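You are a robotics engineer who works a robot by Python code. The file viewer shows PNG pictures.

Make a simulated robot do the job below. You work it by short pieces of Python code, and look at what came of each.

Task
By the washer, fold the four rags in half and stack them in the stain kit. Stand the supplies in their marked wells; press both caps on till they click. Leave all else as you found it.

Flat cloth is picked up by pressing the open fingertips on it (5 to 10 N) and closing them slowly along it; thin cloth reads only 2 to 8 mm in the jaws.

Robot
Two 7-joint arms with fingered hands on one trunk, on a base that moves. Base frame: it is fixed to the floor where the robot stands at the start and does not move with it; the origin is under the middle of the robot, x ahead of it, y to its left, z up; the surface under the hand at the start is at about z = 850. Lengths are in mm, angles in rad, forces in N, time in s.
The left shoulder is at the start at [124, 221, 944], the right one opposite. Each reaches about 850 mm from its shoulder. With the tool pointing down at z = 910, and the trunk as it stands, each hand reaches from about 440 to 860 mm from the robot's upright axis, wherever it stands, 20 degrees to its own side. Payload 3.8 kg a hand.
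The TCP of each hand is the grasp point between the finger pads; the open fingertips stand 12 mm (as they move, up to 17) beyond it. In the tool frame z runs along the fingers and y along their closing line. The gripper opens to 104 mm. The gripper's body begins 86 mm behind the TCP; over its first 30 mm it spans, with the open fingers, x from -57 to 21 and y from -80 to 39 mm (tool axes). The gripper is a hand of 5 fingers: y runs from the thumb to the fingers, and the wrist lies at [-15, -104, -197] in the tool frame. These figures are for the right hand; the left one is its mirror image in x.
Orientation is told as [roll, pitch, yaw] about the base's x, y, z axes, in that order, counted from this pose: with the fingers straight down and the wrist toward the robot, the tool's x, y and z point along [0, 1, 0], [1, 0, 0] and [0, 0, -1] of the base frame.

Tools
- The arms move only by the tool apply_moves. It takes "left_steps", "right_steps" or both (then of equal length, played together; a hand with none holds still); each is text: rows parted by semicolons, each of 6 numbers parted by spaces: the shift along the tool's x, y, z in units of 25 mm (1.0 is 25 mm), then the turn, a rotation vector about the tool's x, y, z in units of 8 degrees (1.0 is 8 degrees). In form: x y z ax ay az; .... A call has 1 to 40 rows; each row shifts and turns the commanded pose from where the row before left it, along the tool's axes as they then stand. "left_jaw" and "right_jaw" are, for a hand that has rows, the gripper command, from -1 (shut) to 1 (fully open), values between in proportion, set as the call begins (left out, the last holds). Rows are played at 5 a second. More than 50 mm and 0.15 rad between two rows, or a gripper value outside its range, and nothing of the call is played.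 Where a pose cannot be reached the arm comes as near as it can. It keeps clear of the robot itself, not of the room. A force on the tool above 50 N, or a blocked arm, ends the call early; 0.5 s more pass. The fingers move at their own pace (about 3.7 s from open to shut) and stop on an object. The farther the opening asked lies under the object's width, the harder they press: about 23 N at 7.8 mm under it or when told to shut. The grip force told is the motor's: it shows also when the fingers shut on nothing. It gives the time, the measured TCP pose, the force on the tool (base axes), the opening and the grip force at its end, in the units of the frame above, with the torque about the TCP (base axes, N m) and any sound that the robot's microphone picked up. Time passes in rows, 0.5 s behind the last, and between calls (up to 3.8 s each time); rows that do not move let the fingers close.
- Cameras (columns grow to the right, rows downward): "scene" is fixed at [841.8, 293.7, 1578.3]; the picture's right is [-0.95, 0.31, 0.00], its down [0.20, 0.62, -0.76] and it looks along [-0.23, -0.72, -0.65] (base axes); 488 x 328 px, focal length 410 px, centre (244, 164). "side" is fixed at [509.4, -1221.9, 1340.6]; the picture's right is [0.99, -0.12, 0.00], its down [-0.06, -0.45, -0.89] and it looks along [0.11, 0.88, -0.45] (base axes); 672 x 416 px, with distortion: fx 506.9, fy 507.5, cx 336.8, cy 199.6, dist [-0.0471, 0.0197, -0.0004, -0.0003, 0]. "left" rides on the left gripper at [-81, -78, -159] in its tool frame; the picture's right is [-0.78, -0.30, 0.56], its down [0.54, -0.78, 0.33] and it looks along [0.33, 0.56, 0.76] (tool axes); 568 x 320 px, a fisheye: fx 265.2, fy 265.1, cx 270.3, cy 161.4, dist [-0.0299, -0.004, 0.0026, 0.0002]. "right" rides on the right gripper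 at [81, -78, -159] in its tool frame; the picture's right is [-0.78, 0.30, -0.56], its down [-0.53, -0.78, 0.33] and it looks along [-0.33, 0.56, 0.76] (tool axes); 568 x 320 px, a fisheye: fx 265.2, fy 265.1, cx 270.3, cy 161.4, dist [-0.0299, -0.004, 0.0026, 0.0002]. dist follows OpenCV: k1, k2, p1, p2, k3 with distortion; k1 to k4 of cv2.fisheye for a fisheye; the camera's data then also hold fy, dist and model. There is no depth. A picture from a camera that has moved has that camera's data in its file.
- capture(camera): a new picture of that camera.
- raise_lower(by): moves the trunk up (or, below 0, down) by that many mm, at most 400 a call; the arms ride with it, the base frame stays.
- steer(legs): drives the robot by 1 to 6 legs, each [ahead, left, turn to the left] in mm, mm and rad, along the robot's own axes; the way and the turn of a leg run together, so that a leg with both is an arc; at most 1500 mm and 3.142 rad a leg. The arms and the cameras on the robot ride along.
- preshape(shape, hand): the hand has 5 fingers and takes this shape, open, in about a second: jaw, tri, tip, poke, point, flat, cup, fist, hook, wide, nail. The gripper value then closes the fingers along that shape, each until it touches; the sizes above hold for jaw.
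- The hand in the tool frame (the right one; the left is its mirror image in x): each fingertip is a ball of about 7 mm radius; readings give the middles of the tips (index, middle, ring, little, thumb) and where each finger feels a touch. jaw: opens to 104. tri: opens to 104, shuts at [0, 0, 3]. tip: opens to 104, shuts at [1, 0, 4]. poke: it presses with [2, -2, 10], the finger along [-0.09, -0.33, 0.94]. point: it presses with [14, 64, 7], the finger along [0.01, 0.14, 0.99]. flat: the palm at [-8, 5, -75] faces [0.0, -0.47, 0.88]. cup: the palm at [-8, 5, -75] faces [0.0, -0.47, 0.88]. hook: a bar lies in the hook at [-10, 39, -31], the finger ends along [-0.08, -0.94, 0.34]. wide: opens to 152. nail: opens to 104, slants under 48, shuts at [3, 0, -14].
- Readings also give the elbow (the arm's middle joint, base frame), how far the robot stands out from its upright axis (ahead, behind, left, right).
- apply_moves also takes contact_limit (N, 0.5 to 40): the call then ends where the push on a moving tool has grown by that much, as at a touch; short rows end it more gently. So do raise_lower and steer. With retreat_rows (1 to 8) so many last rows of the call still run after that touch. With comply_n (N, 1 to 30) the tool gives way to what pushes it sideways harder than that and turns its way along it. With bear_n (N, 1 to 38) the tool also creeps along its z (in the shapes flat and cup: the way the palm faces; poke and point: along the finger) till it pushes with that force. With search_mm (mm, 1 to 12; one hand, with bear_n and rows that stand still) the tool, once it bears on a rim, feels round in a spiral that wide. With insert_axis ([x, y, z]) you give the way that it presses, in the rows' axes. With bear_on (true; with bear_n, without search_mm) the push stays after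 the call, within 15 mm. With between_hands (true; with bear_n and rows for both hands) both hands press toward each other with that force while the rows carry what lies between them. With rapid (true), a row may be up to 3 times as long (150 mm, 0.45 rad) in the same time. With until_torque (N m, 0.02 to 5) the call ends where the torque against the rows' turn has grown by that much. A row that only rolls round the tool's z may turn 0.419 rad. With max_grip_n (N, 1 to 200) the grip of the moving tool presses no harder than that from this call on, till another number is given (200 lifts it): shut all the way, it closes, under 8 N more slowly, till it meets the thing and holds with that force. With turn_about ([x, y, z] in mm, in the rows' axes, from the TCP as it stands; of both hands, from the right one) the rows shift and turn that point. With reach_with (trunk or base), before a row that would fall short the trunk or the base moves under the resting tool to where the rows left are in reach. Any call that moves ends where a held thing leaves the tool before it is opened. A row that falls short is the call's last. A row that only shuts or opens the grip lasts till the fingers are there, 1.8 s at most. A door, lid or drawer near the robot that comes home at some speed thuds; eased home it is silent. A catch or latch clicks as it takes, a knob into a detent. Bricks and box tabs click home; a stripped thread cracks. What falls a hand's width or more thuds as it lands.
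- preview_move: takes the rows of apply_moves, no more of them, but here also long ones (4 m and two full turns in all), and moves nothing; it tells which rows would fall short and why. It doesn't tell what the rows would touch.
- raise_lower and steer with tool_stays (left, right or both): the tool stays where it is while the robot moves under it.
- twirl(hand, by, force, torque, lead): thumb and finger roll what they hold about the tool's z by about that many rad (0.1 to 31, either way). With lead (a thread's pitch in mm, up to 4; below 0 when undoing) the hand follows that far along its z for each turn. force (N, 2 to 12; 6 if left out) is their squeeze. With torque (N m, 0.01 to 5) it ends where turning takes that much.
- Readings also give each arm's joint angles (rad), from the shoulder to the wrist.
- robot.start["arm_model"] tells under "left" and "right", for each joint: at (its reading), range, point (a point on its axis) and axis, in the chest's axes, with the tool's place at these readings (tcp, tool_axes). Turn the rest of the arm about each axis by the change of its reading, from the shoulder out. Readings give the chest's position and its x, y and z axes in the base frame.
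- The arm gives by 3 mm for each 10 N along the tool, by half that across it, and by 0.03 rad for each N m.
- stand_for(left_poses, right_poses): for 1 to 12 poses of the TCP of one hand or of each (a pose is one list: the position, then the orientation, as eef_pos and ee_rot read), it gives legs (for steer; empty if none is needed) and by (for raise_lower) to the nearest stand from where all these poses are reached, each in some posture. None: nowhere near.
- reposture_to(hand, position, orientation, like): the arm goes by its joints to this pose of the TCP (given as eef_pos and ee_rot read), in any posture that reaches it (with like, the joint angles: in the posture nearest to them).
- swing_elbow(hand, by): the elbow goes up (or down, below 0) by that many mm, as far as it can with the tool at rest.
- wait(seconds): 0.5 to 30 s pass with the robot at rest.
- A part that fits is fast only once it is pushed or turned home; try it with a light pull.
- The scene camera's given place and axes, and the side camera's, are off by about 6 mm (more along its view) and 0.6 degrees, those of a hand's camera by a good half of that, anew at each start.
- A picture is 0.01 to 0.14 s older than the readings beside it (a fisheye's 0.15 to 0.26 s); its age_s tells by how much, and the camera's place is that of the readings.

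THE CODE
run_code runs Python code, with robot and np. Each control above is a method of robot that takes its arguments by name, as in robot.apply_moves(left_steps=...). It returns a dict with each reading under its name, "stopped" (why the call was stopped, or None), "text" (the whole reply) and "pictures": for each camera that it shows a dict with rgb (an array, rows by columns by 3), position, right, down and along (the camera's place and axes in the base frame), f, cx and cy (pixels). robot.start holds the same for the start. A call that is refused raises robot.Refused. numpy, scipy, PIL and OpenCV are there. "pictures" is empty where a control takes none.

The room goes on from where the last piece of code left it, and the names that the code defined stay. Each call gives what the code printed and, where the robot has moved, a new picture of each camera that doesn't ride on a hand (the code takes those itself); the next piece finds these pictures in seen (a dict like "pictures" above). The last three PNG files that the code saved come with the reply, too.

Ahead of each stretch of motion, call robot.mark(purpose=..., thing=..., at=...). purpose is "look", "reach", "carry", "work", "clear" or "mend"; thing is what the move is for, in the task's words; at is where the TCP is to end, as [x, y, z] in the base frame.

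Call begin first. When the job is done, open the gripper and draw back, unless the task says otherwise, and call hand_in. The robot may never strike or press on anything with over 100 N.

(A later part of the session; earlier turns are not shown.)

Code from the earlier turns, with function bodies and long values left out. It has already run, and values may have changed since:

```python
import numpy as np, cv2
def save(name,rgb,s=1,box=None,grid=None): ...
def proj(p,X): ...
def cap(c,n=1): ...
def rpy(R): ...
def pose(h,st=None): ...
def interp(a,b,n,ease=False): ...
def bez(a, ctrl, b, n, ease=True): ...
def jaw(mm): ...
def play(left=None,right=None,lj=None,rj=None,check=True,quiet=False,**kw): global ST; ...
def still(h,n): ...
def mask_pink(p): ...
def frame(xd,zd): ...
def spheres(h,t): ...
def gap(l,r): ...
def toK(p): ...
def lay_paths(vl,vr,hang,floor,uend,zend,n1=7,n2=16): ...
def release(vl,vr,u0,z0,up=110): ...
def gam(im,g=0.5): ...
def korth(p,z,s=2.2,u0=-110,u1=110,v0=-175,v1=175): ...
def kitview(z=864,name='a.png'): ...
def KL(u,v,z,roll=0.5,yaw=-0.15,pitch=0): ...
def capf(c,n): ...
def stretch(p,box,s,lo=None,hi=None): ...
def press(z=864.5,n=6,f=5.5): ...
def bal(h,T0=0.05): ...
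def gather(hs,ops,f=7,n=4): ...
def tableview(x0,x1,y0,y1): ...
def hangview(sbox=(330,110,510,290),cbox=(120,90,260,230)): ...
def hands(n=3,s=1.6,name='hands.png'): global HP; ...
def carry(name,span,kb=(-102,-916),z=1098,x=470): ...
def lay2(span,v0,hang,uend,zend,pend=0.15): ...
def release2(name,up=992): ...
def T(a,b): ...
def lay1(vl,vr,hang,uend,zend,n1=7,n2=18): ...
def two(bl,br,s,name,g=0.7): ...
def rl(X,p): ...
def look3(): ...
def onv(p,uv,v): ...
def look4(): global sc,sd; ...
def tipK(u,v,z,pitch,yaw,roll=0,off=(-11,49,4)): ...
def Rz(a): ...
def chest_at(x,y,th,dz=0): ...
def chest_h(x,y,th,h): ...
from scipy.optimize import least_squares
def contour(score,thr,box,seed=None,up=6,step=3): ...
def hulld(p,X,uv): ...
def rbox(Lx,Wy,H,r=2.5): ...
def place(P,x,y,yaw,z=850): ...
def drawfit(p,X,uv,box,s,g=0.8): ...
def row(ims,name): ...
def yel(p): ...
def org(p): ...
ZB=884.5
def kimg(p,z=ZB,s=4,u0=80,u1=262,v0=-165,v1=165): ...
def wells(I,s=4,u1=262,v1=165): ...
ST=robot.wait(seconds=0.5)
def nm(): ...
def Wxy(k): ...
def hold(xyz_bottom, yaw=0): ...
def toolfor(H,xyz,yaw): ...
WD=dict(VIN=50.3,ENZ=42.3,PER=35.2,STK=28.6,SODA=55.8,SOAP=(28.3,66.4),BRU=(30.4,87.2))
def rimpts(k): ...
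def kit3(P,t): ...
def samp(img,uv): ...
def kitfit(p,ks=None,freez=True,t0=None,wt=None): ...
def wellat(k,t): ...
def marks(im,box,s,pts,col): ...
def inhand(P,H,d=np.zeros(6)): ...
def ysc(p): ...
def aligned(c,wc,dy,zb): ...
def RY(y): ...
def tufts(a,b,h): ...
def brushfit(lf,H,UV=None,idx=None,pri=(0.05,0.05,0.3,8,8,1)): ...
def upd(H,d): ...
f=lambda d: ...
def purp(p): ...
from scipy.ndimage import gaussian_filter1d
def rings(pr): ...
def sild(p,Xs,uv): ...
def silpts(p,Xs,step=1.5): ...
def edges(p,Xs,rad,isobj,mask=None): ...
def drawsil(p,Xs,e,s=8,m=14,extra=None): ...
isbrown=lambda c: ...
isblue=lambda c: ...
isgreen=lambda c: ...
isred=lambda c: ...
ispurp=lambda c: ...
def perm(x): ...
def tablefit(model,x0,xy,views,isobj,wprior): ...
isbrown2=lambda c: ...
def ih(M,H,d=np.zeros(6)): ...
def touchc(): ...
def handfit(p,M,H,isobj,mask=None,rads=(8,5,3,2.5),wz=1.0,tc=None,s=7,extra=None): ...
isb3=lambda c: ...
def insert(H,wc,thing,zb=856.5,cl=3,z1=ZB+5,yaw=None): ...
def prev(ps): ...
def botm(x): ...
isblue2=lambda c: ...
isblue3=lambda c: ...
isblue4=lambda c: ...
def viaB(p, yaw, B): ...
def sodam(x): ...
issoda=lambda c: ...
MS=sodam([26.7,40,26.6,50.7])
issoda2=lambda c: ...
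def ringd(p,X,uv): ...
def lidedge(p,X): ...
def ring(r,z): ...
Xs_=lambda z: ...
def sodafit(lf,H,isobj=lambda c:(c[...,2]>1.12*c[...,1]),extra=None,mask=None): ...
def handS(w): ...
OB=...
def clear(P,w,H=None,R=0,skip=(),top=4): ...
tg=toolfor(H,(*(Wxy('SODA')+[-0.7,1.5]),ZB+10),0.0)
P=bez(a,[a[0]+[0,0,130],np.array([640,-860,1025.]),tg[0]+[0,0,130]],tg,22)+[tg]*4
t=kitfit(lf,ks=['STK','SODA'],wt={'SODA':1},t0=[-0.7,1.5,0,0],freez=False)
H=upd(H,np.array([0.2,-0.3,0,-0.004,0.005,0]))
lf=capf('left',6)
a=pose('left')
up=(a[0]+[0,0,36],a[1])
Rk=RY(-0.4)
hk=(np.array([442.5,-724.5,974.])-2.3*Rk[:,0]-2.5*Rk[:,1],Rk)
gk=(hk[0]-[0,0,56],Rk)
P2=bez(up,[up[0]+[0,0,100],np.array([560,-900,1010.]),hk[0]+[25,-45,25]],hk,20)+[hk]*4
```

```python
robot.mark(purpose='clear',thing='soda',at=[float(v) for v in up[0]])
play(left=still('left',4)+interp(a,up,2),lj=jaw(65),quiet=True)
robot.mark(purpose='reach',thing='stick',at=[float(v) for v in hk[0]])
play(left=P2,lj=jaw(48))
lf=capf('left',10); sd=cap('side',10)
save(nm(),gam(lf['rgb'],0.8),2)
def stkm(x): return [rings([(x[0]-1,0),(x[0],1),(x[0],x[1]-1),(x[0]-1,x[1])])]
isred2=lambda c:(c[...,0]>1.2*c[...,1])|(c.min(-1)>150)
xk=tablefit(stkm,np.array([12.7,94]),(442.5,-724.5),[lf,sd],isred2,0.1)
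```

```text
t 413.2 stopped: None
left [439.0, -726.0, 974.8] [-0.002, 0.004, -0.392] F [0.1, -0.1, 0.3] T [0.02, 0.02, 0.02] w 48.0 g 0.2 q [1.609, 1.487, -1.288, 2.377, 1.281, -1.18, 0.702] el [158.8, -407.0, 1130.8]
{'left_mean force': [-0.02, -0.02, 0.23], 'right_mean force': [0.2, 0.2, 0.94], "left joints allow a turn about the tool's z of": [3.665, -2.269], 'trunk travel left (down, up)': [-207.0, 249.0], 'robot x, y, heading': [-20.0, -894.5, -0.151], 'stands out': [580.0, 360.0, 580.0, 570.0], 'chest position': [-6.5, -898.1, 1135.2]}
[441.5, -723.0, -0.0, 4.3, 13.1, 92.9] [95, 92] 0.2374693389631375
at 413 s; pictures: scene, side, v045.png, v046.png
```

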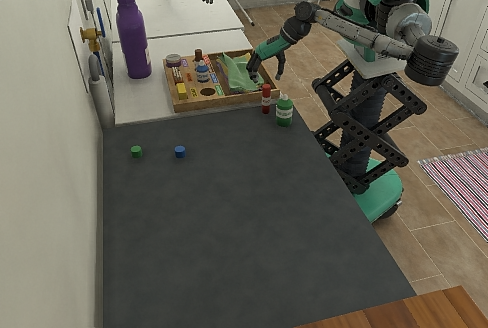

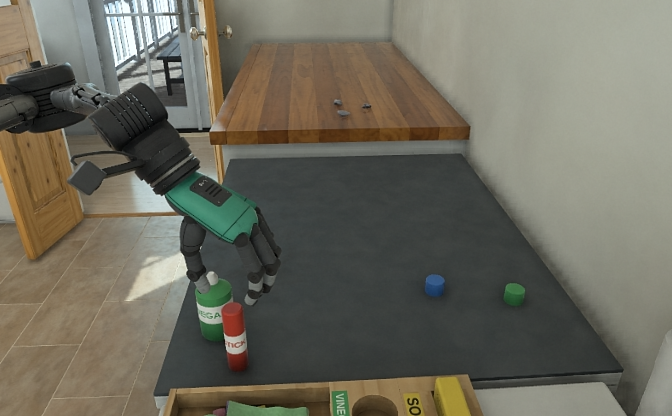

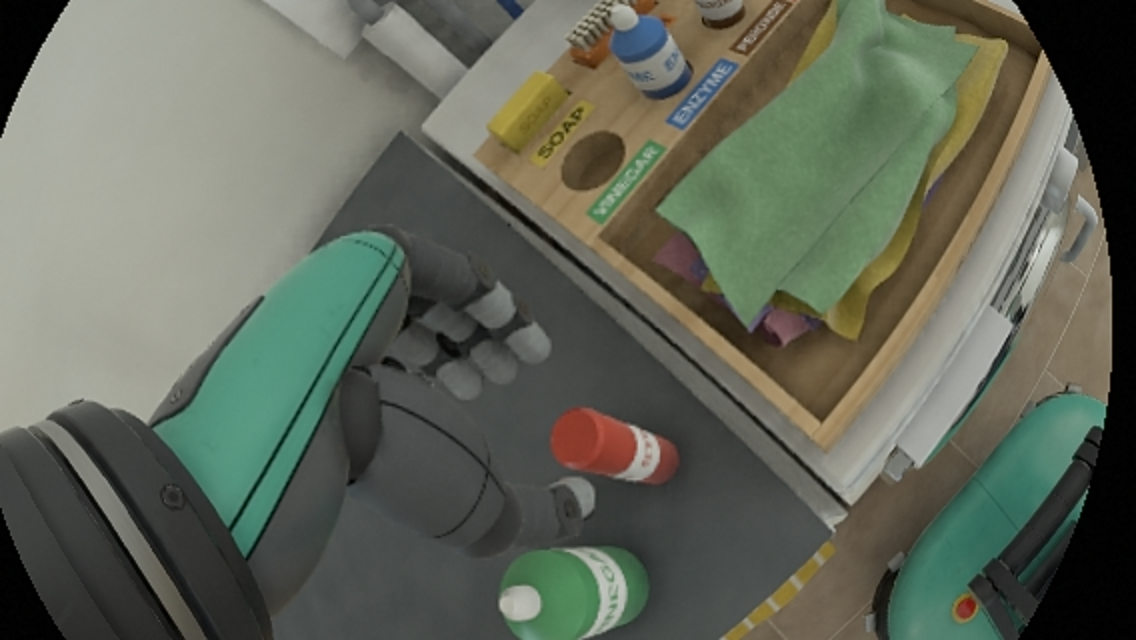

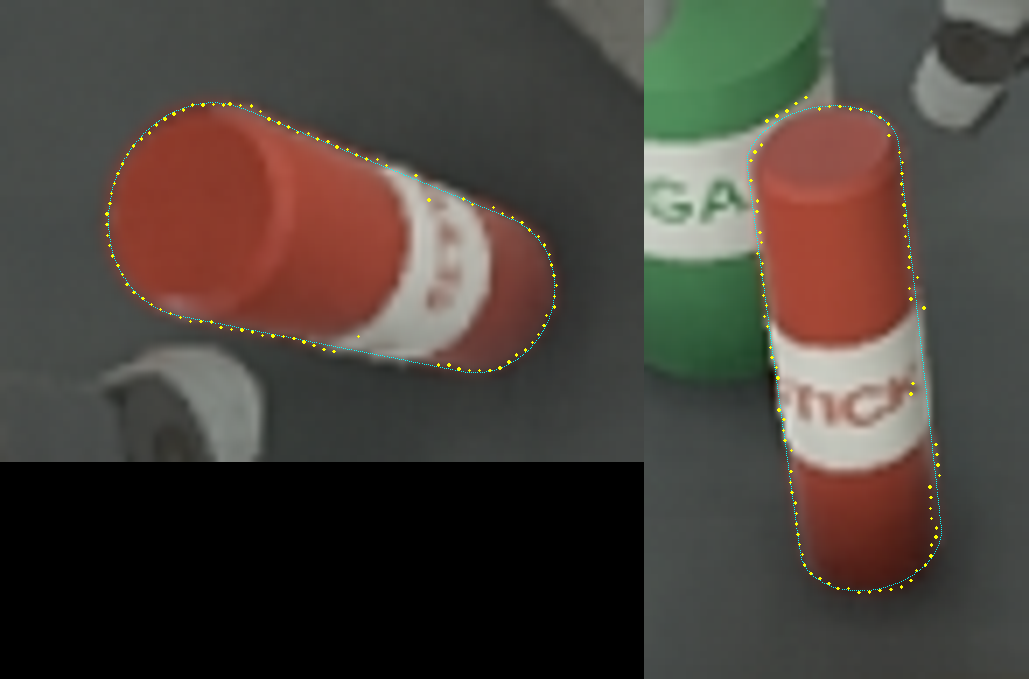

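```python
gk=(np.array([xk[0],xk[1],917.])-2.3*Rk[:,0]-2.5*Rk[:,1],Rk)
robot.mark(purpose='reach',thing='stick',at=[float(v) for v in gk[0]])
play(left=interp(pose('left'),gk,5,ease=True),lj=jaw(38),contact_limit=4)
if ST['stopped'] is None:
    play(left=[gk]*7,lj=jaw(12),max_grip_n=15)
    print(ST['left_touch'],ST['left_fingertips'],touchc())
lf=capf('left',10)
MK=stkm([12.9,93]); H=hold((xk[0],xk[1],850),0)
H2=handfit(lf,MK,H,isred2,tc=touchc()+[0.3,1.5,0],wz=15)
```

```text
t 416.0 stopped: None
left [438.3, -724.6, 917.5] [-0.002, 0.006, -0.401] F [-0.1, -0.1, 0.5] T [0.05, 0.02, 0.01] w 38.4 g 0.1 q [1.485, 1.508, -1.368, 2.388, 1.114, -1.044, 0.74] el [152.9, -405.0, 1123.0]
{"left joints allow a turn about the tool's z of": [3.665, -2.094], 'trunk travel left (down, up)': [-207.0, 249.0], 'robot x, y, heading': [-20.0, -894.5, -0.151], 'stands out': [580.0, 360.0, 580.0, 570.0], 'chest position': [-6.3, -898.1, 1135.2]}
t 417.4 stopped: None
left [438.2, -723.6, 916.7] [-0.002, -0.004, -0.401] F [-0.1, 0.0, 0.4] T [0.02, -0.01, 0.01] w 18.9 g 14.7 q [1.48, 1.517, -1.372, 2.395, 1.103, -1.031, 0.742] el [149.9, -404.0, 1123.1]
{'left_mean force': [-0.08, 0.03, 0.69], 'left_touch': [[-3.6, 11.6, 3.5], [9.2, 11.6, 3.7], None, None, [-0.4, -12.3, 1.4]], 'right_mean force': [0.29, 0.28, 0.95], "left joints allow a turn about the tool's z of": [3.665, -2.094], 'trunk travel left (down, up)': [-207.0, 249.0], 'robot x, y, heading': [-20.0, -894.5, -0.151], 'stands out': [580.0, 360.0, 580.0, 570.0], 'chest position': [-6.3, -898.1, 1135.2]}
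[[-3.6, 11.6, 3.5], [9.2, 11.6, 3.7], None, None, [-0.4, -12.3, 1.4]] [[-5.5, 16.7, 3.4], [10.6, 15.5, 4.7], [26.4, 10.1, -0.1], [41.6, 11.9, -12.0], [-1.1, -16.7, 1.5]] [ 2.8   0.29 12.99]
d [-0.266, 0.029, -0.001, -0.02, 0.021, 0.0] n 85 res 0.26 bottom [ 441.4 -723.3  850. ] axis [0.021, 0.02, 1.0] at tips [3.2 3.6 3.5]
at 417 s; pictures: scene, side, v047.png
```

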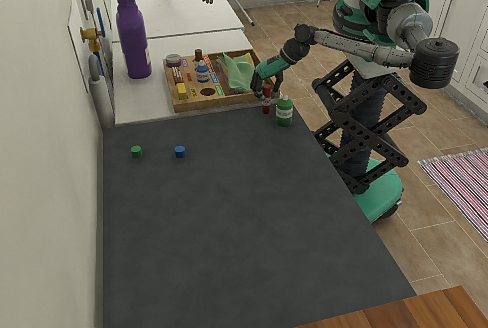

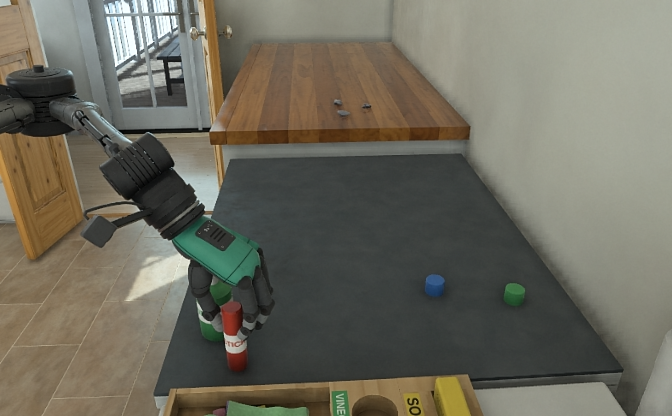

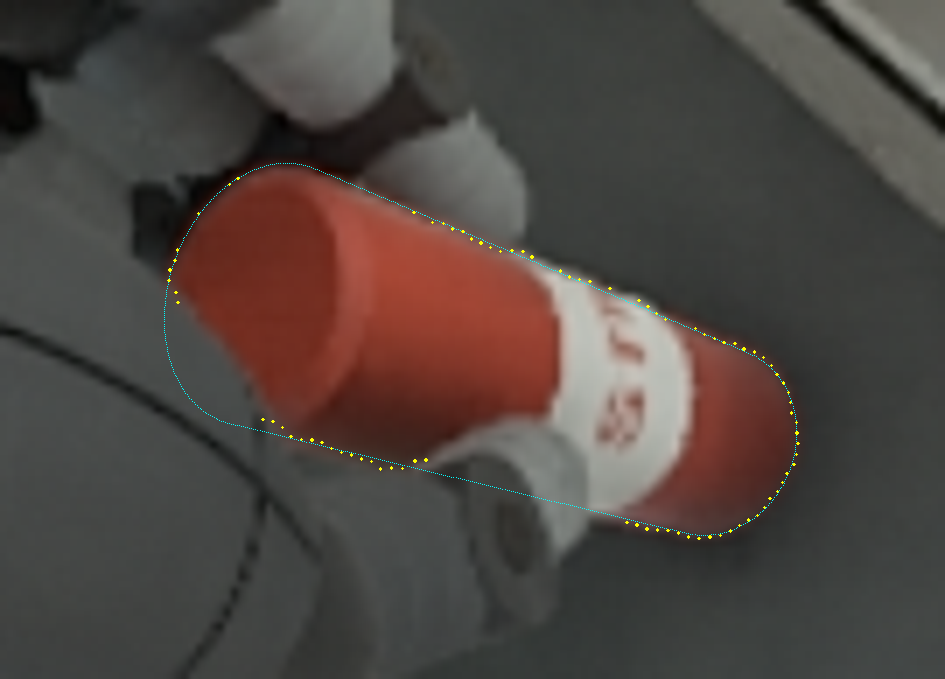

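```python
H=upd(H,np.array([-0.25,0,0,-0.012,0.015,0]))
tg=toolfor(H,(*(Wxy('STK')+[-1.2,2.0]),ZB+10),0.0)
a=pose('left'); print(tg[0],rpy(tg[1]))
OB['rags1']=(470,-880,60,905); OB['rags2']=(470,-960,60,905); OB['rags3']=(470,-1040,60,912)
P=bez(a,[a[0]+[0,0,120],np.array([480,-930,1015.]),tg[0]+[-30,-12,75]],tg,20)+[tg]*4
clear([a]+P,26,H,13,skip=('stick',),top=6)
robot.mark(purpose='carry',thing='stick',at=[float(v) for v in tg[0]])
```

```text
[  576.64 -1073.23   961.13] [ 0.01 -0.01 -0.4 ]
[('PER', (23.1, 24, [539.0, -1035.0, 1006.0])), ('rags3', (23.3, 32, [549.0, -1052.0, 999.0])), ('PERc', (25.7, 24, [539.0, -1035.0, 1006.0])), ('vin', (27.5, 17, [438.0, -724.0, 917.0])), ('rags1', (28.4, 38, [457.0, -802.0, 999.0])), ('vinn', (38.0, 18, [438.0, -724.0, 917.0]))]
at 417 s; pictures: none, as the robot has not moved
```

```python
play(left=P)
lf=capf('left',10); t=kitfit(lf,ks=['STK','SODA'],wt={'STK':1,'SODA':0.2},t0=[-1.2,2,0,0],freez=False)
print(wellat('STK',t),ST['left_touch'])
save(nm(),gam(lf['rgb'],0.8),2)
drawsil(lf,ih(MK,H),kitfit.e,8,25,kitfit.q).save(nm())
```

```text
t 422.3 stopped: None
left [575.3, -1074.5, 960.3] [0.019, -0.016, -0.405] F [0.0, 0.0, -0.2] T [0.01, 0.01, 0.01] w 18.6 g 15.1 q [1.73, 0.134, -1.478, 1.265, 1.011, -1.25, 0.929] el [357.0, -718.0, 1129.2]
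{'left_mean force': [-0.03, 0.03, -0.18], 'left_touch': [[-4.6, 11.7, 4.0], [9.0, 11.9, 4.1], None, None, [0.8, -11.8, 1.8]], 'right_mean force': [0.3, 0.06, 0.99], "left joints allow a turn about the tool's z of": [1.396, -1.047], 'trunk travel left (down, up)': [-207.0, 249.0], 'robot x, y, heading': [-20.0, -894.5, -0.151], 'stands out': [680.0, 360.0, 340.0, 570.0], 'chest position': [-5.6, -898.5, 1133.8]}
kit [-0.63  3.    0.    0.  ] n {'STK': 3, 'SODA': 0} res 0.00
[  582.06 -1071.26   884.5 ] [[-4.6, 11.7, 4.0], [9.0, 11.9, 4.1], None, None, [0.8, -11.8, 1.8]]
at 422 s; pictures: scene, side, v048.png, v049.png
```

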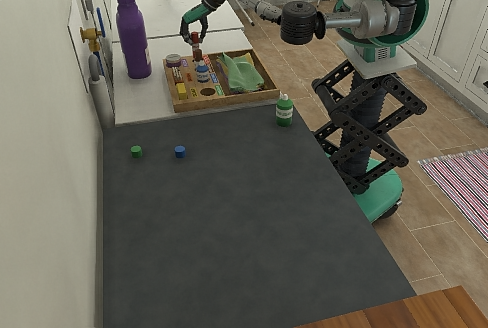

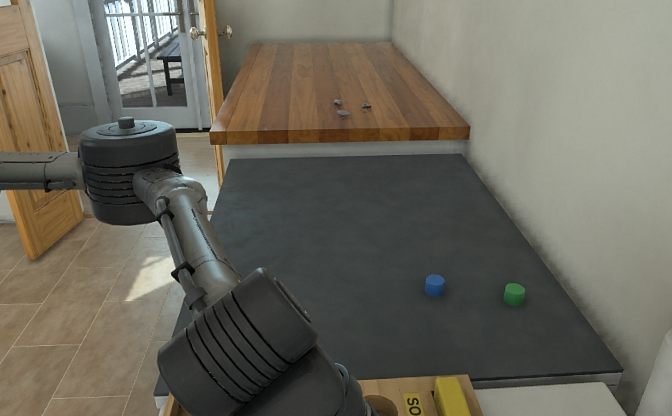

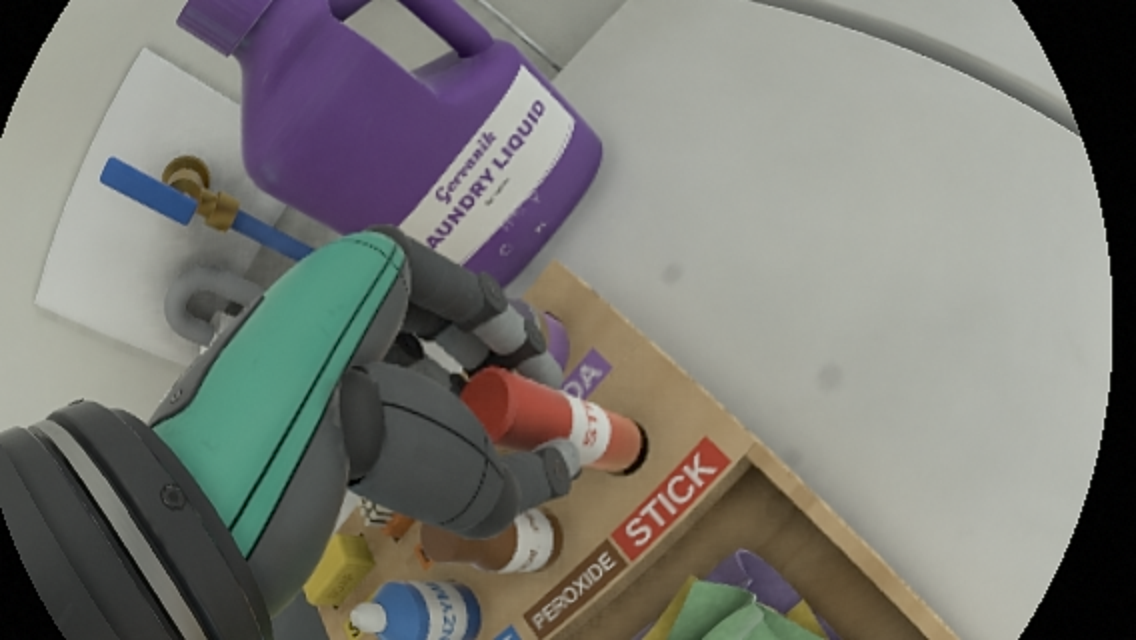

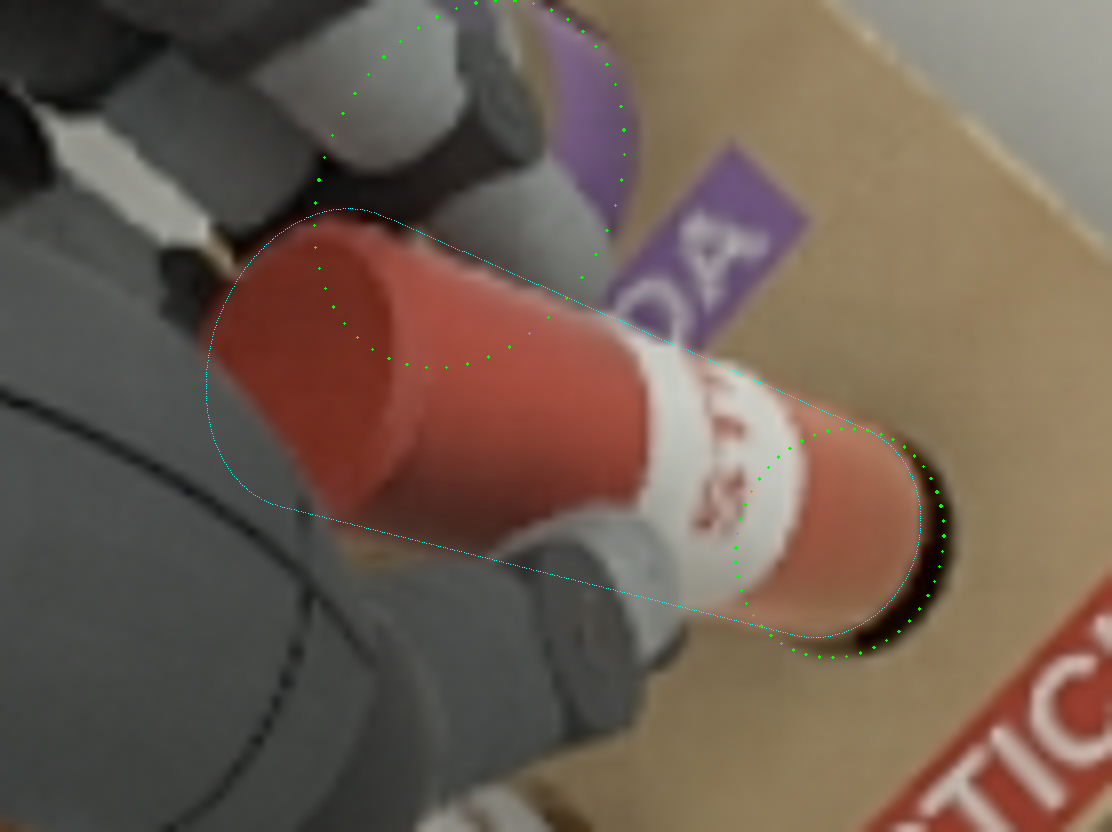

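```python
def crescent(lf,c0,R,z=ZB,dark=45):
    c=np.array(c0[:2],float)
    for it in range(3):
        X=ring(R,z)[::2]+[c[0],c[1],0]; q=proj(lf,X); n=q-q.mean(0); n/=np.linalg.norm(n,axis=1)[:,None]; s=np.arange(-3,3.01,.1)
        I=samp(lf['rgb'],q[:,None]+s[None,:,None]*n[:,None])[...,0]; G=gaussian_filter1d(I,4,axis=1,order=1,mode='nearest'); j=G.argmax(1); e=q+s[j][:,None]*n
        ok=(samp(lf['rgb'],e-1.3*n)[:,0]<dark)&(samp(lf['rgb'],e+2*n)[:,0]>75)&(samp(lf['rgb'],e+2*n)[:,0]>1.3*samp(lf['rgb'],e+2*n)[:,2])&(j>0)&(j<len(s)-1)
        r=least_squares(lambda c:hulld(lf,ring(R,z)+[c[0],c[1],0],e[ok]),c,loss='cauchy',f_scale=.4); c=r.x
    print('rim',np.round(c,2),ok.sum(),np.median(abs(r.fun))); crescent.q=proj(lf,ring(R,z)[::3]+[c[0],c[1],0]); crescent.e=e[ok]
    return np.r_[c,z]
print(WD)
wc=crescent(lf,wellat('STK',t),14.3)
isr=lambda c:(c[...,0]>100)&(c[...,0]>1.3*c[...,1])
H2=handfit(lf,MK,H,isr,rads=(2.5,2),wz=15,tc=touchc()+[0.3,2,0],extra=crescent.q,s=8)
```

```text
{'VIN': 50.3, 'ENZ': 42.3, 'PER': 35.2, 'STK': 28.6, 'SODA': 55.8, 'SOAP': (28.3, 66.4), 'BRU': (30.4, 87.2)}
rim [  580.95 -1072.09] 28 0.10026656541458578
d [-0.537, -0.124, -0.001, -0.016, 0.0, 0.0] n 66 res 0.22 bottom [  579.5 -1073.7   893.7] axis [-0.004, 0.013, 1.0] at tips [3.  2.9 3.5]
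at 422 s; pictures: v050.png
```

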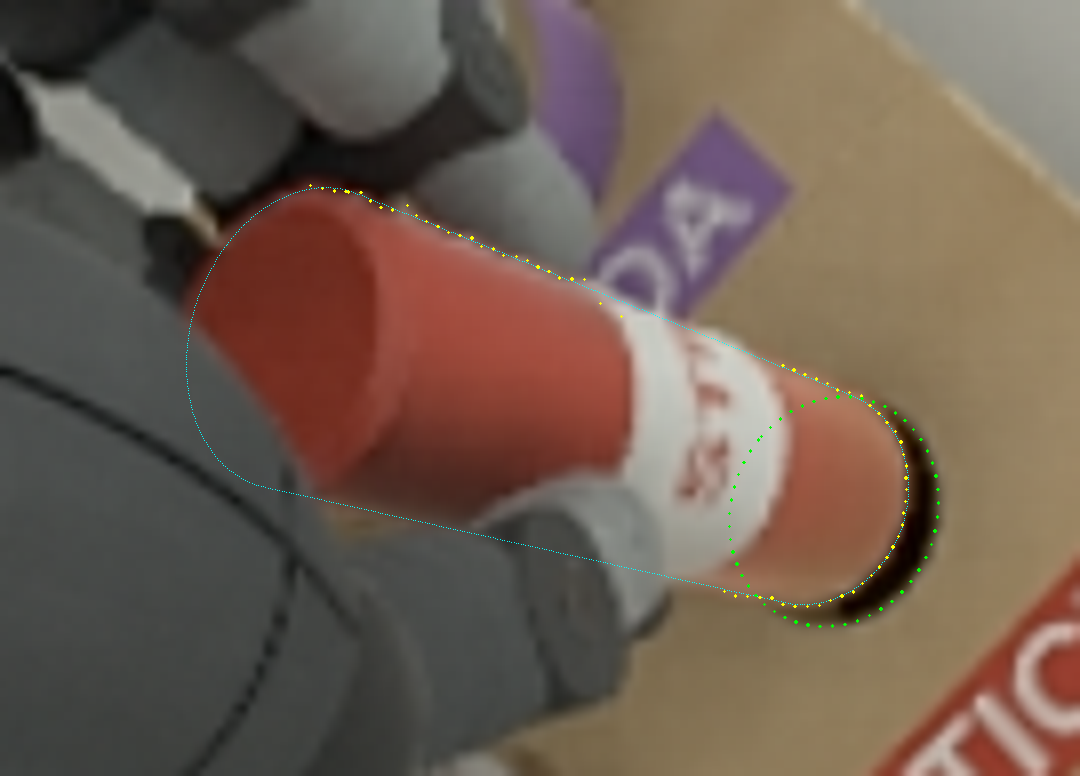

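```python
H=upd(H,np.array([-0.4,-0.1,0,-0.008,0,0]))
insert(H,wc,'stick',z1=ZB+5)
lf=capf('left',6); drawsil(lf,ih(MK,H),None,6,30).save(nm())
```

```text
from [  579.6 -1073.5   893.7] to [  581.  -1072.1   884.5]
t 425.3 stopped: stopped in row 11 (left hand): the force on the tool changed by as much as was asked; the commanded pose now lies on the row's line, as far along as the tool got
left [577.3, -1073.7, 926.5] [0.023, -0.009, -0.405] F [0.0, -0.1, 0.0] T [0.02, 0.02, 0.02] w 18.6 g 14.9 q [1.676, 0.131, -1.501, 1.253, 0.967, -1.211, 0.939] el [356.0, -719.0, 1112.2]
{'left_touch': [[-3.5, 11.6, 4.2], [8.5, 11.9, 4.0], None, None, [0.0, -12.2, 1.6]], "left joints allow a turn about the tool's z of": [1.396, -1.047], 'trunk travel left (down, up)': [-207.0, 249.0], 'robot x, y, heading': [-20.0, -894.5, -0.151], 'stands out': [680.0, 360.0, 340.0, 570.0], 'chest position': [-5.6, -898.6, 1133.8], 'stopped in row 11 (left hand)': "the force on the tool changed by as much as was asked; the commanded pose now lies on the row's line, as far along as the tool got"}
bottom [  581.2 -1072.3   859.9] [[-3.5, 11.6, 4.2], [8.5, 11.9, 4.0], None, None, [0.0, -12.2, 1.6]]
at 425 s; pictures: scene, side, v051.png
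```

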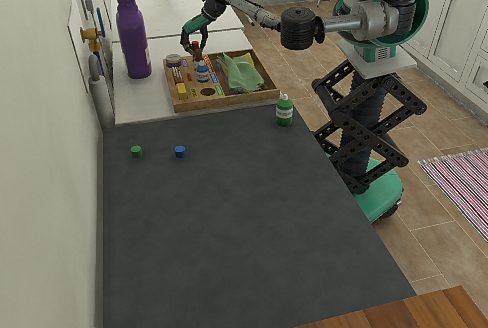

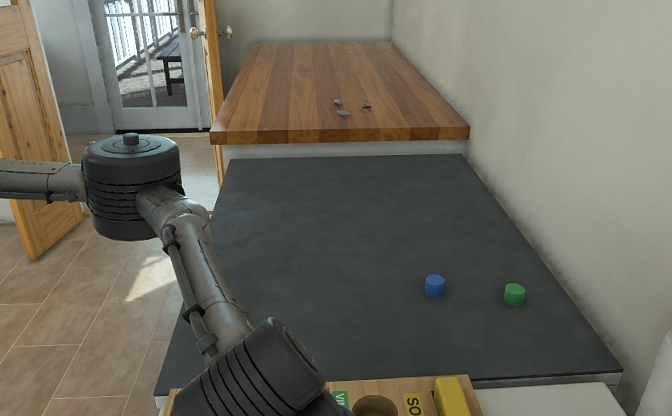

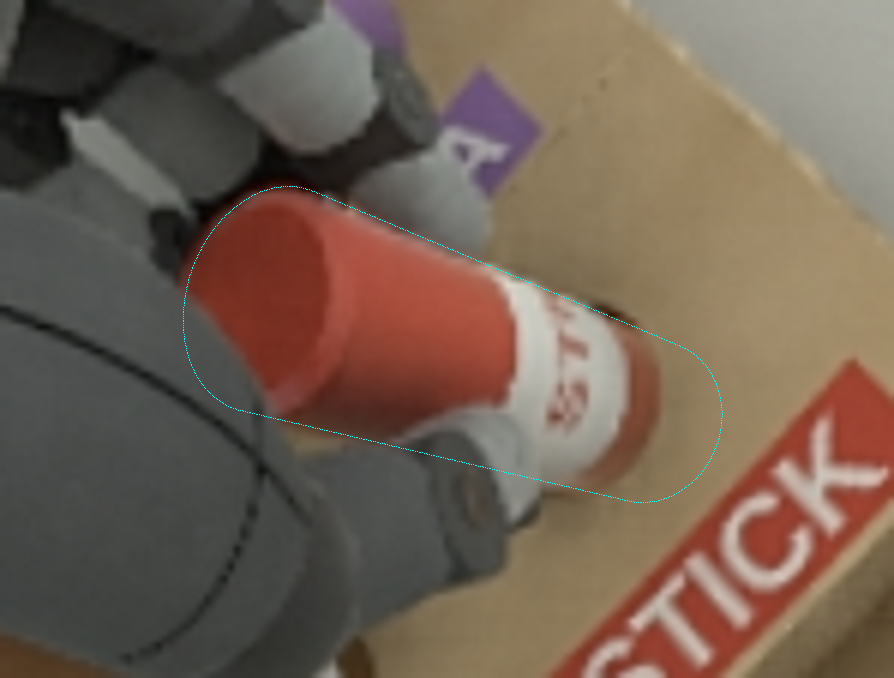

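```python
OB['stick']=(*Wxy('STK'),13,953)
a=pose('left'); up=(a[0]+[0,0,48],a[1]); Rv=RY(-0.55)
hv=(np.array([411.,-651.5,980.])-2.3*Rv[:,0]-2.5*Rv[:,1],Rv); gv=(hv[0]-[0,0,70],Rv)
P2=bez(up,[up[0]+[-10,10,35],hv[0]+[30,-80,25]],hv,18)+[hv]*4
clear([a,up]+P2,44,skip=('stick',))
wv=(np.r_[Wxy('VIN'),920]-2.3*RY(-0.3)[:,0]-2.5*RY(-0.3)[:,1],RY(-0.3)); clear([(wv[0]+[0,0,50],wv[1]),wv],64)
prev([up]+P2[:-4]+interp(hv,gv,2)+[hv]+interp(hv,(wv[0]+[0,0,50],wv[1]),8)+[wv])
```

```text
[('rags3', (18.2, 16, [577.0, -1074.0, 926.0])), ('soda', (21.7, 8, [577.0, -1074.0, 926.0])), ('vinn', (24.0, 0, [408.0, -652.0, 980.0])), ('PERc', (27.5, 4, [553.0, -1020.0, 993.0]))]
[('soap1', (19.1, 8, [593.0, -850.0, 920.0])), ('soap2', (25.0, 0, [593.0, -850.0, 920.0])), ('rags1', (28.8, 16, [593.0, -850.0, 920.0])), ('ENZ', (45.4, 0, [593.0, -850.0, 937.0]))]
every row is in reach
left fingertips at the last pose, as now bent (base frame): [[606.0, -860.0, 916.0], [611.0, -844.0, 916.0], [610.0, -827.0, 920.0], [616.0, -813.0, 932.0], [576.0, -845.0, 918.0]]
at 425 s; pictures: scene, side
```

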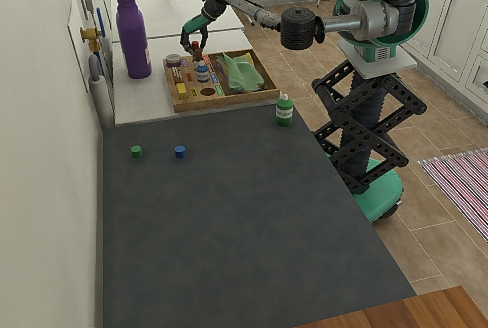

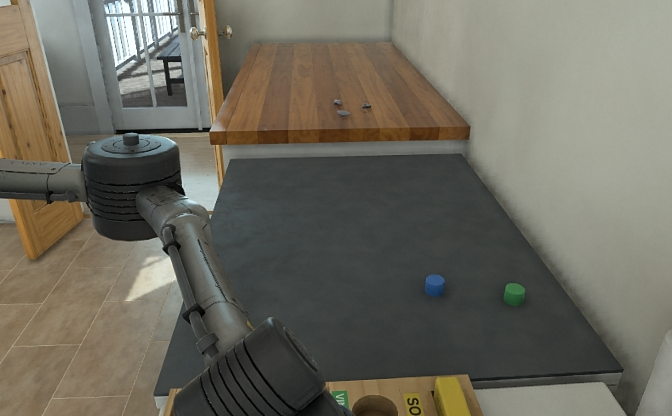

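```python
robot.mark(purpose='clear',thing='stick',at=[float(v) for v in up[0]])
play(left=still('left',3)+interp(a,up,3),lj=jaw(44),quiet=True)
robot.mark(purpose='reach',thing='vinegar',at=[float(v) for v in hv[0]])
play(left=P2,lj=jaw(68))
lf=capf('left',10); sd=cap('side',10)
save(nm(),gam(lf['rgb'],0.8),2)
isgreen2=lambda c:(c[...,1]>1.16*c[...,0])|(c.min(-1)>135)
xv=tablefit(botm,np.array([24,74,85,8,93,4.9,99]),(411,-651.5),[lf,sd],isgreen2,0.05)
```

```text
t 432.5 stopped: None
left [408.2, -651.6, 980.2] [-0.003, -0.002, -0.552] F [-0.2, -0.1, 0.4] T [0.04, -0.01, 0.01] w 67.2 g 0.0 q [1.641, 1.826, -1.304, 2.386, 1.604, -1.035, 0.19] el [61.9, -392.0, 1139.0]
{'left_mean force': [-0.14, -0.05, 0.26], 'right_mean force': [0.49, 0.08, 0.77], "left joints allow a turn about the tool's z of": [3.316, -0.524], 'trunk travel left (down, up)': [-207.0, 249.0], 'robot x, y, heading': [-20.0, -894.5, -0.151], 'stands out': [580.0, 360.0, 580.0, 570.0], 'chest position': [-5.8, -898.3, 1133.5]}
[411.0, -652.1, -0.2, 4.0, 24.4, 72.0, 85.5, 7.5, 92.3, 4.2, 98.1] [87, 85] 0.22460665871955143
at 433 s; pictures: scene, side, v052.png, v053.png
```

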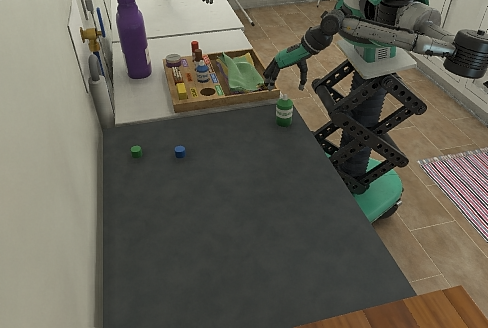

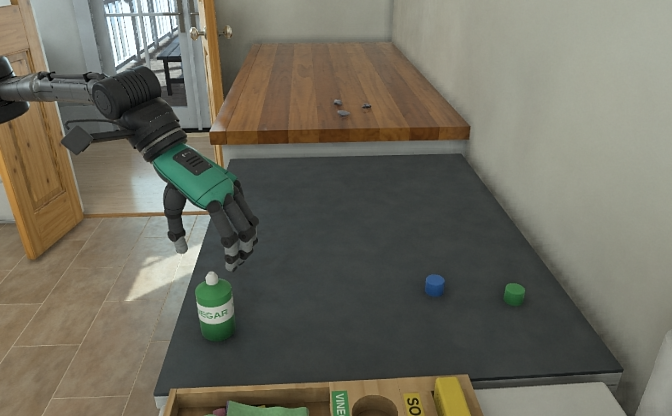

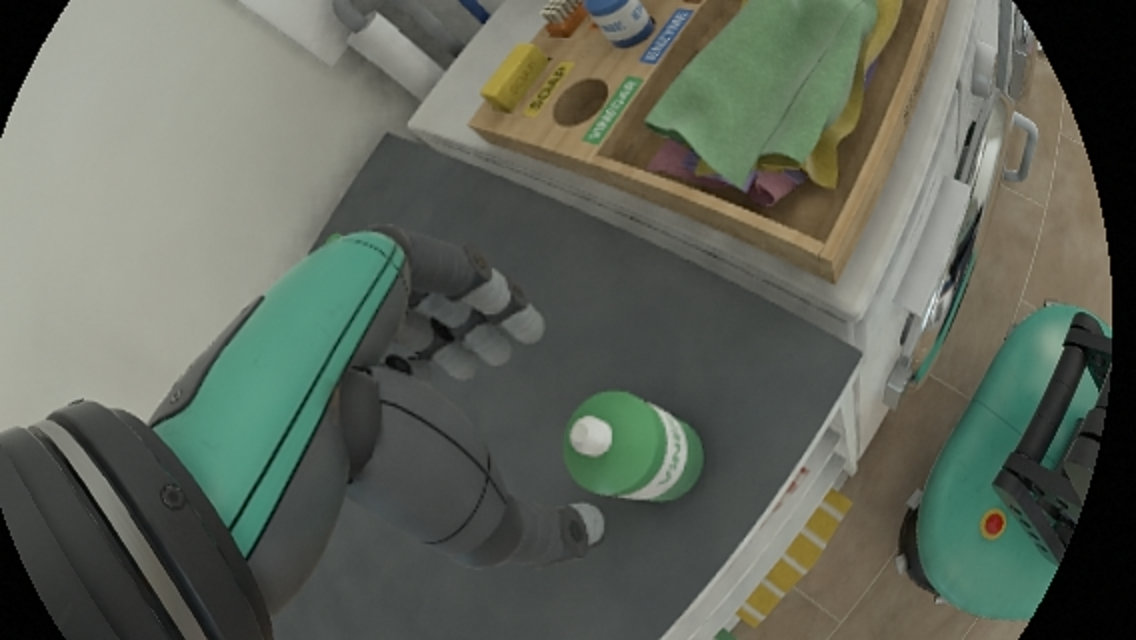

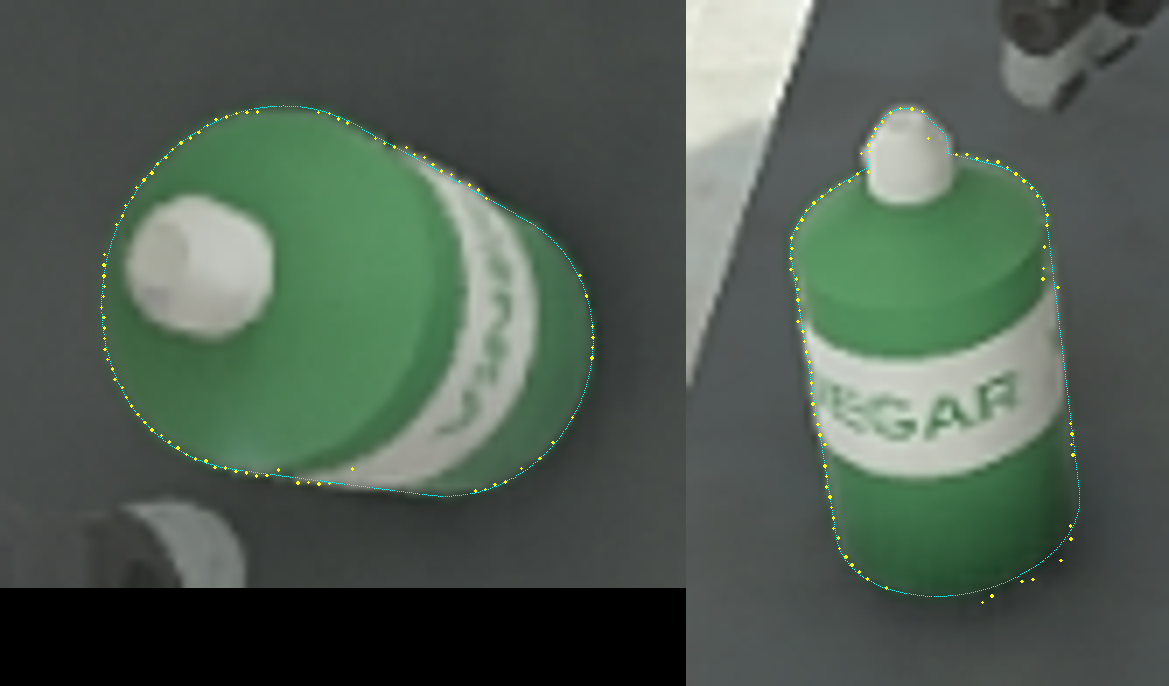

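```python
gv=(np.array([xv[0],xv[1],913.])-2.3*Rv[:,0]-2.5*Rv[:,1],Rv)
robot.mark(purpose='reach',thing='vinegar',at=[float(v) for v in gv[0]])
play(left=interp(pose('left'),gv,6,ease=True),lj=jaw(62),contact_limit=4)
if ST['stopped'] is None:
    play(left=[gv]*8,lj=jaw(32),max_grip_n=15)
    print(ST['left_touch'],ST['left_fingertips'],touchc())
lf=capf('left',10)
MV=botm([23.9,72,85,7.9,92.5,4.5,98.5]); H=hold((xv[0],xv[1],850),0)
H2=handfit(lf,MV,H,lambda c:(c[...,1]>1.16*c[...,0])|(c.min(-1)>160),tc=touchc()+[0.3,2,0],wz=15)
```

```text
t 435.6 stopped: None
left [407.9, -652.8, 912.6] [0.003, 0.0, -0.552] F [-0.1, -0.1, 0.4] T [0.05, -0.01, 0.03] w 61.8 g 0.0 q [1.51, 1.833, -1.429, 2.407, 1.412, -0.843, 0.23] el [62.1, -392.2, 1142.1]
{"left joints allow a turn about the tool's z of": [3.491, -0.349], 'trunk travel left (down, up)': [-207.0, 249.0], 'robot x, y, heading': [-20.0, -894.5, -0.151], 'stands out': [580.0, 360.0, 580.0, 570.0], 'chest position': [-5.6, -898.4, 1133.5]}
t 437.2 stopped: None
left [407.2, -652.5, 912.4] [0.003, 0.0, -0.552] F [0.1, -0.3, 0.3] T [0.03, -0.01, 0.01] w 41.7 g 14.9 q [1.508, 1.836, -1.431, 2.409, 1.41, -0.841, 0.23] el [61.0, -391.9, 1142.0]
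{'left_mean force': [0.01, -0.37, 0.43], 'left_touch': [[-4.5, 23.5, 4.8], [10.4, 23.8, 4.4], None, None, [0.7, -22.3, 3.0]], 'right_mean force': [0.47, 0.08, 0.77], "left joints allow a turn about the tool's z of": [3.491, -0.349], 'trunk travel left (down, up)': [-207.0, 249.0], 'robot x, y, heading': [-20.0, -894.5, -0.151], 'stands out': [580.0, 360.0, 580.0, 570.0], 'chest position': [-5.6, -898.4, 1133.5]}
[[-4.5, 23.5, 4.8], [10.4, 23.8, 4.4], None, None, [0.7, -22.3, 3.0]] [[-7.3, 28.2, 4.3], [11.4, 29.4, 4.7], [26.9, 22.6, 0.9], [42.0, 24.6, -12.7], [0.5, -27.8, 2.8]] [ 3.4   1.2  23.66]
d [-0.471, 0.451, -0.001, -0.009, 0.019, 0.0] n 61 res 0.23 bottom [ 411.1 -652.7  850. ] axis [0.019, 0.009, 1.0] at tips [2.9 4.1 3.5]
at 437 s; pictures: scene, side, v054.png
```

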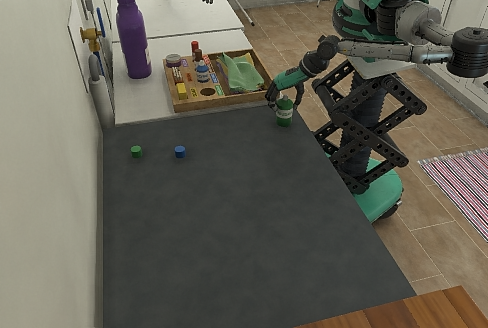

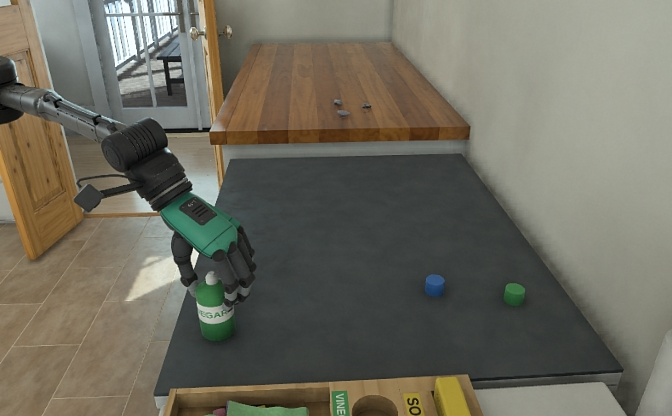

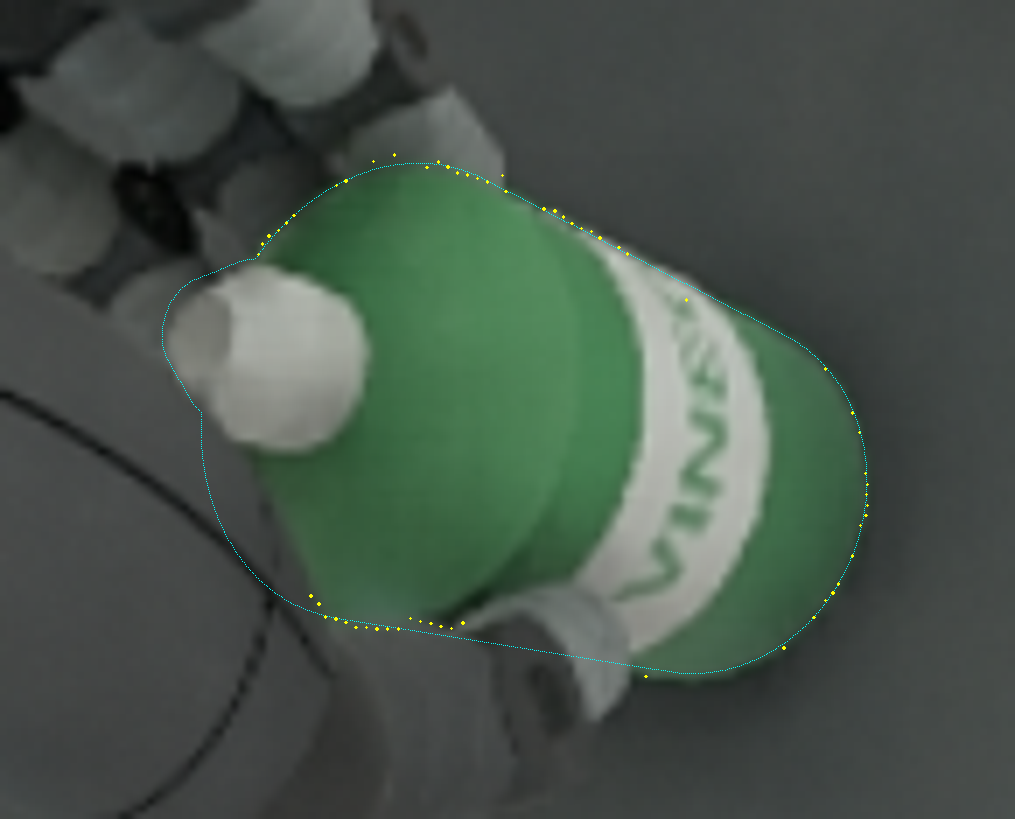

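```python
H=upd(H,np.array([-0.4,0.3,0,-0.002,0.006,0]))
tg=toolfor(H,(*(Wxy('VIN')+[-0.7,1.7]),ZB+10),0.25)
a=pose('left'); print(tg[0],rpy(tg[1]))
P=bez(a,[a[0]+[5,0,90],np.array([520,-740,1000.]),tg[0]+[-5,15,45]],tg,15)+[tg]*4
clear([a]+P,48,H,24,skip=('vin','vinn'),top=3)
robot.mark(purpose='carry',thing='vinegar',at=[float(v) for v in tg[0]])
play(left=P)
lf=capf('left',10)
wc=crescent(lf,Wxy('VIN')+[-0.7,1.7],25.15)
isg=lambda c:(c[...,1]>0.98*c[...,0])&(c[...,1]>1.12*c[...,2])&(c[...,1]>60)
H2=handfit(lf,MV,H,isg,rads=(2.5,2),wz=15,tc=touchc()+[0.3,2,0],extra=crescent.q)
save(nm(),gam(lf['rgb'],0.8),2)
```

```text
[ 590.83 -847.97  956.88] [ 0.01 -0.   -0.3 ]
[('ENZ', (39.8, 36, [591.0, -848.0, 957.0])), ('rags1', (42.0, 33, [574.0, -821.0, 982.0])), ('soap1', (42.3, 41, [591.0, -848.0, 957.0]))]
t 441.1 stopped: None
left [592.3, -847.2, 956.8] [0.004, -0.005, -0.3] F [-0.1, 0.0, -1.1] T [0.0, 0.0, 0.01] w 41.4 g 14.6 q [1.649, 0.798, -1.389, 1.735, 1.065, -1.239, 0.82] el [314.1, -531.2, 1113.0]
{'left_mean force': [0.06, -0.08, -0.99], 'left_touch': [[-4.7, 24.3, 3.4], [10.5, 24.1, 4.2], None, None, [2.0, -23.2, 3.2]], 'right_mean force': [0.23, 0.19, 0.85], "left joints allow a turn about the tool's z of": [2.094, -2.269], 'trunk travel left (down, up)': [-207.0, 249.0], 'robot x, y, heading': [-20.0, -894.5, -0.151], 'stands out': [670.0, 360.0, 480.0, 570.0], 'chest position': [-5.3, -898.5, 1133.4]}
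rim [ 595.47 -847.86] 34 0.09335031598415355
d [-0.935, -0.59, 0.001, -0.018, 0.033, 0.0] n 102 res 0.23 bottom [ 595.5 -847.1  894.4] axis [0.027, 0.029, 0.999] at tips [3.2 4.  3.5]
at 441 s; pictures: scene, side, v055.png, v056.png
```

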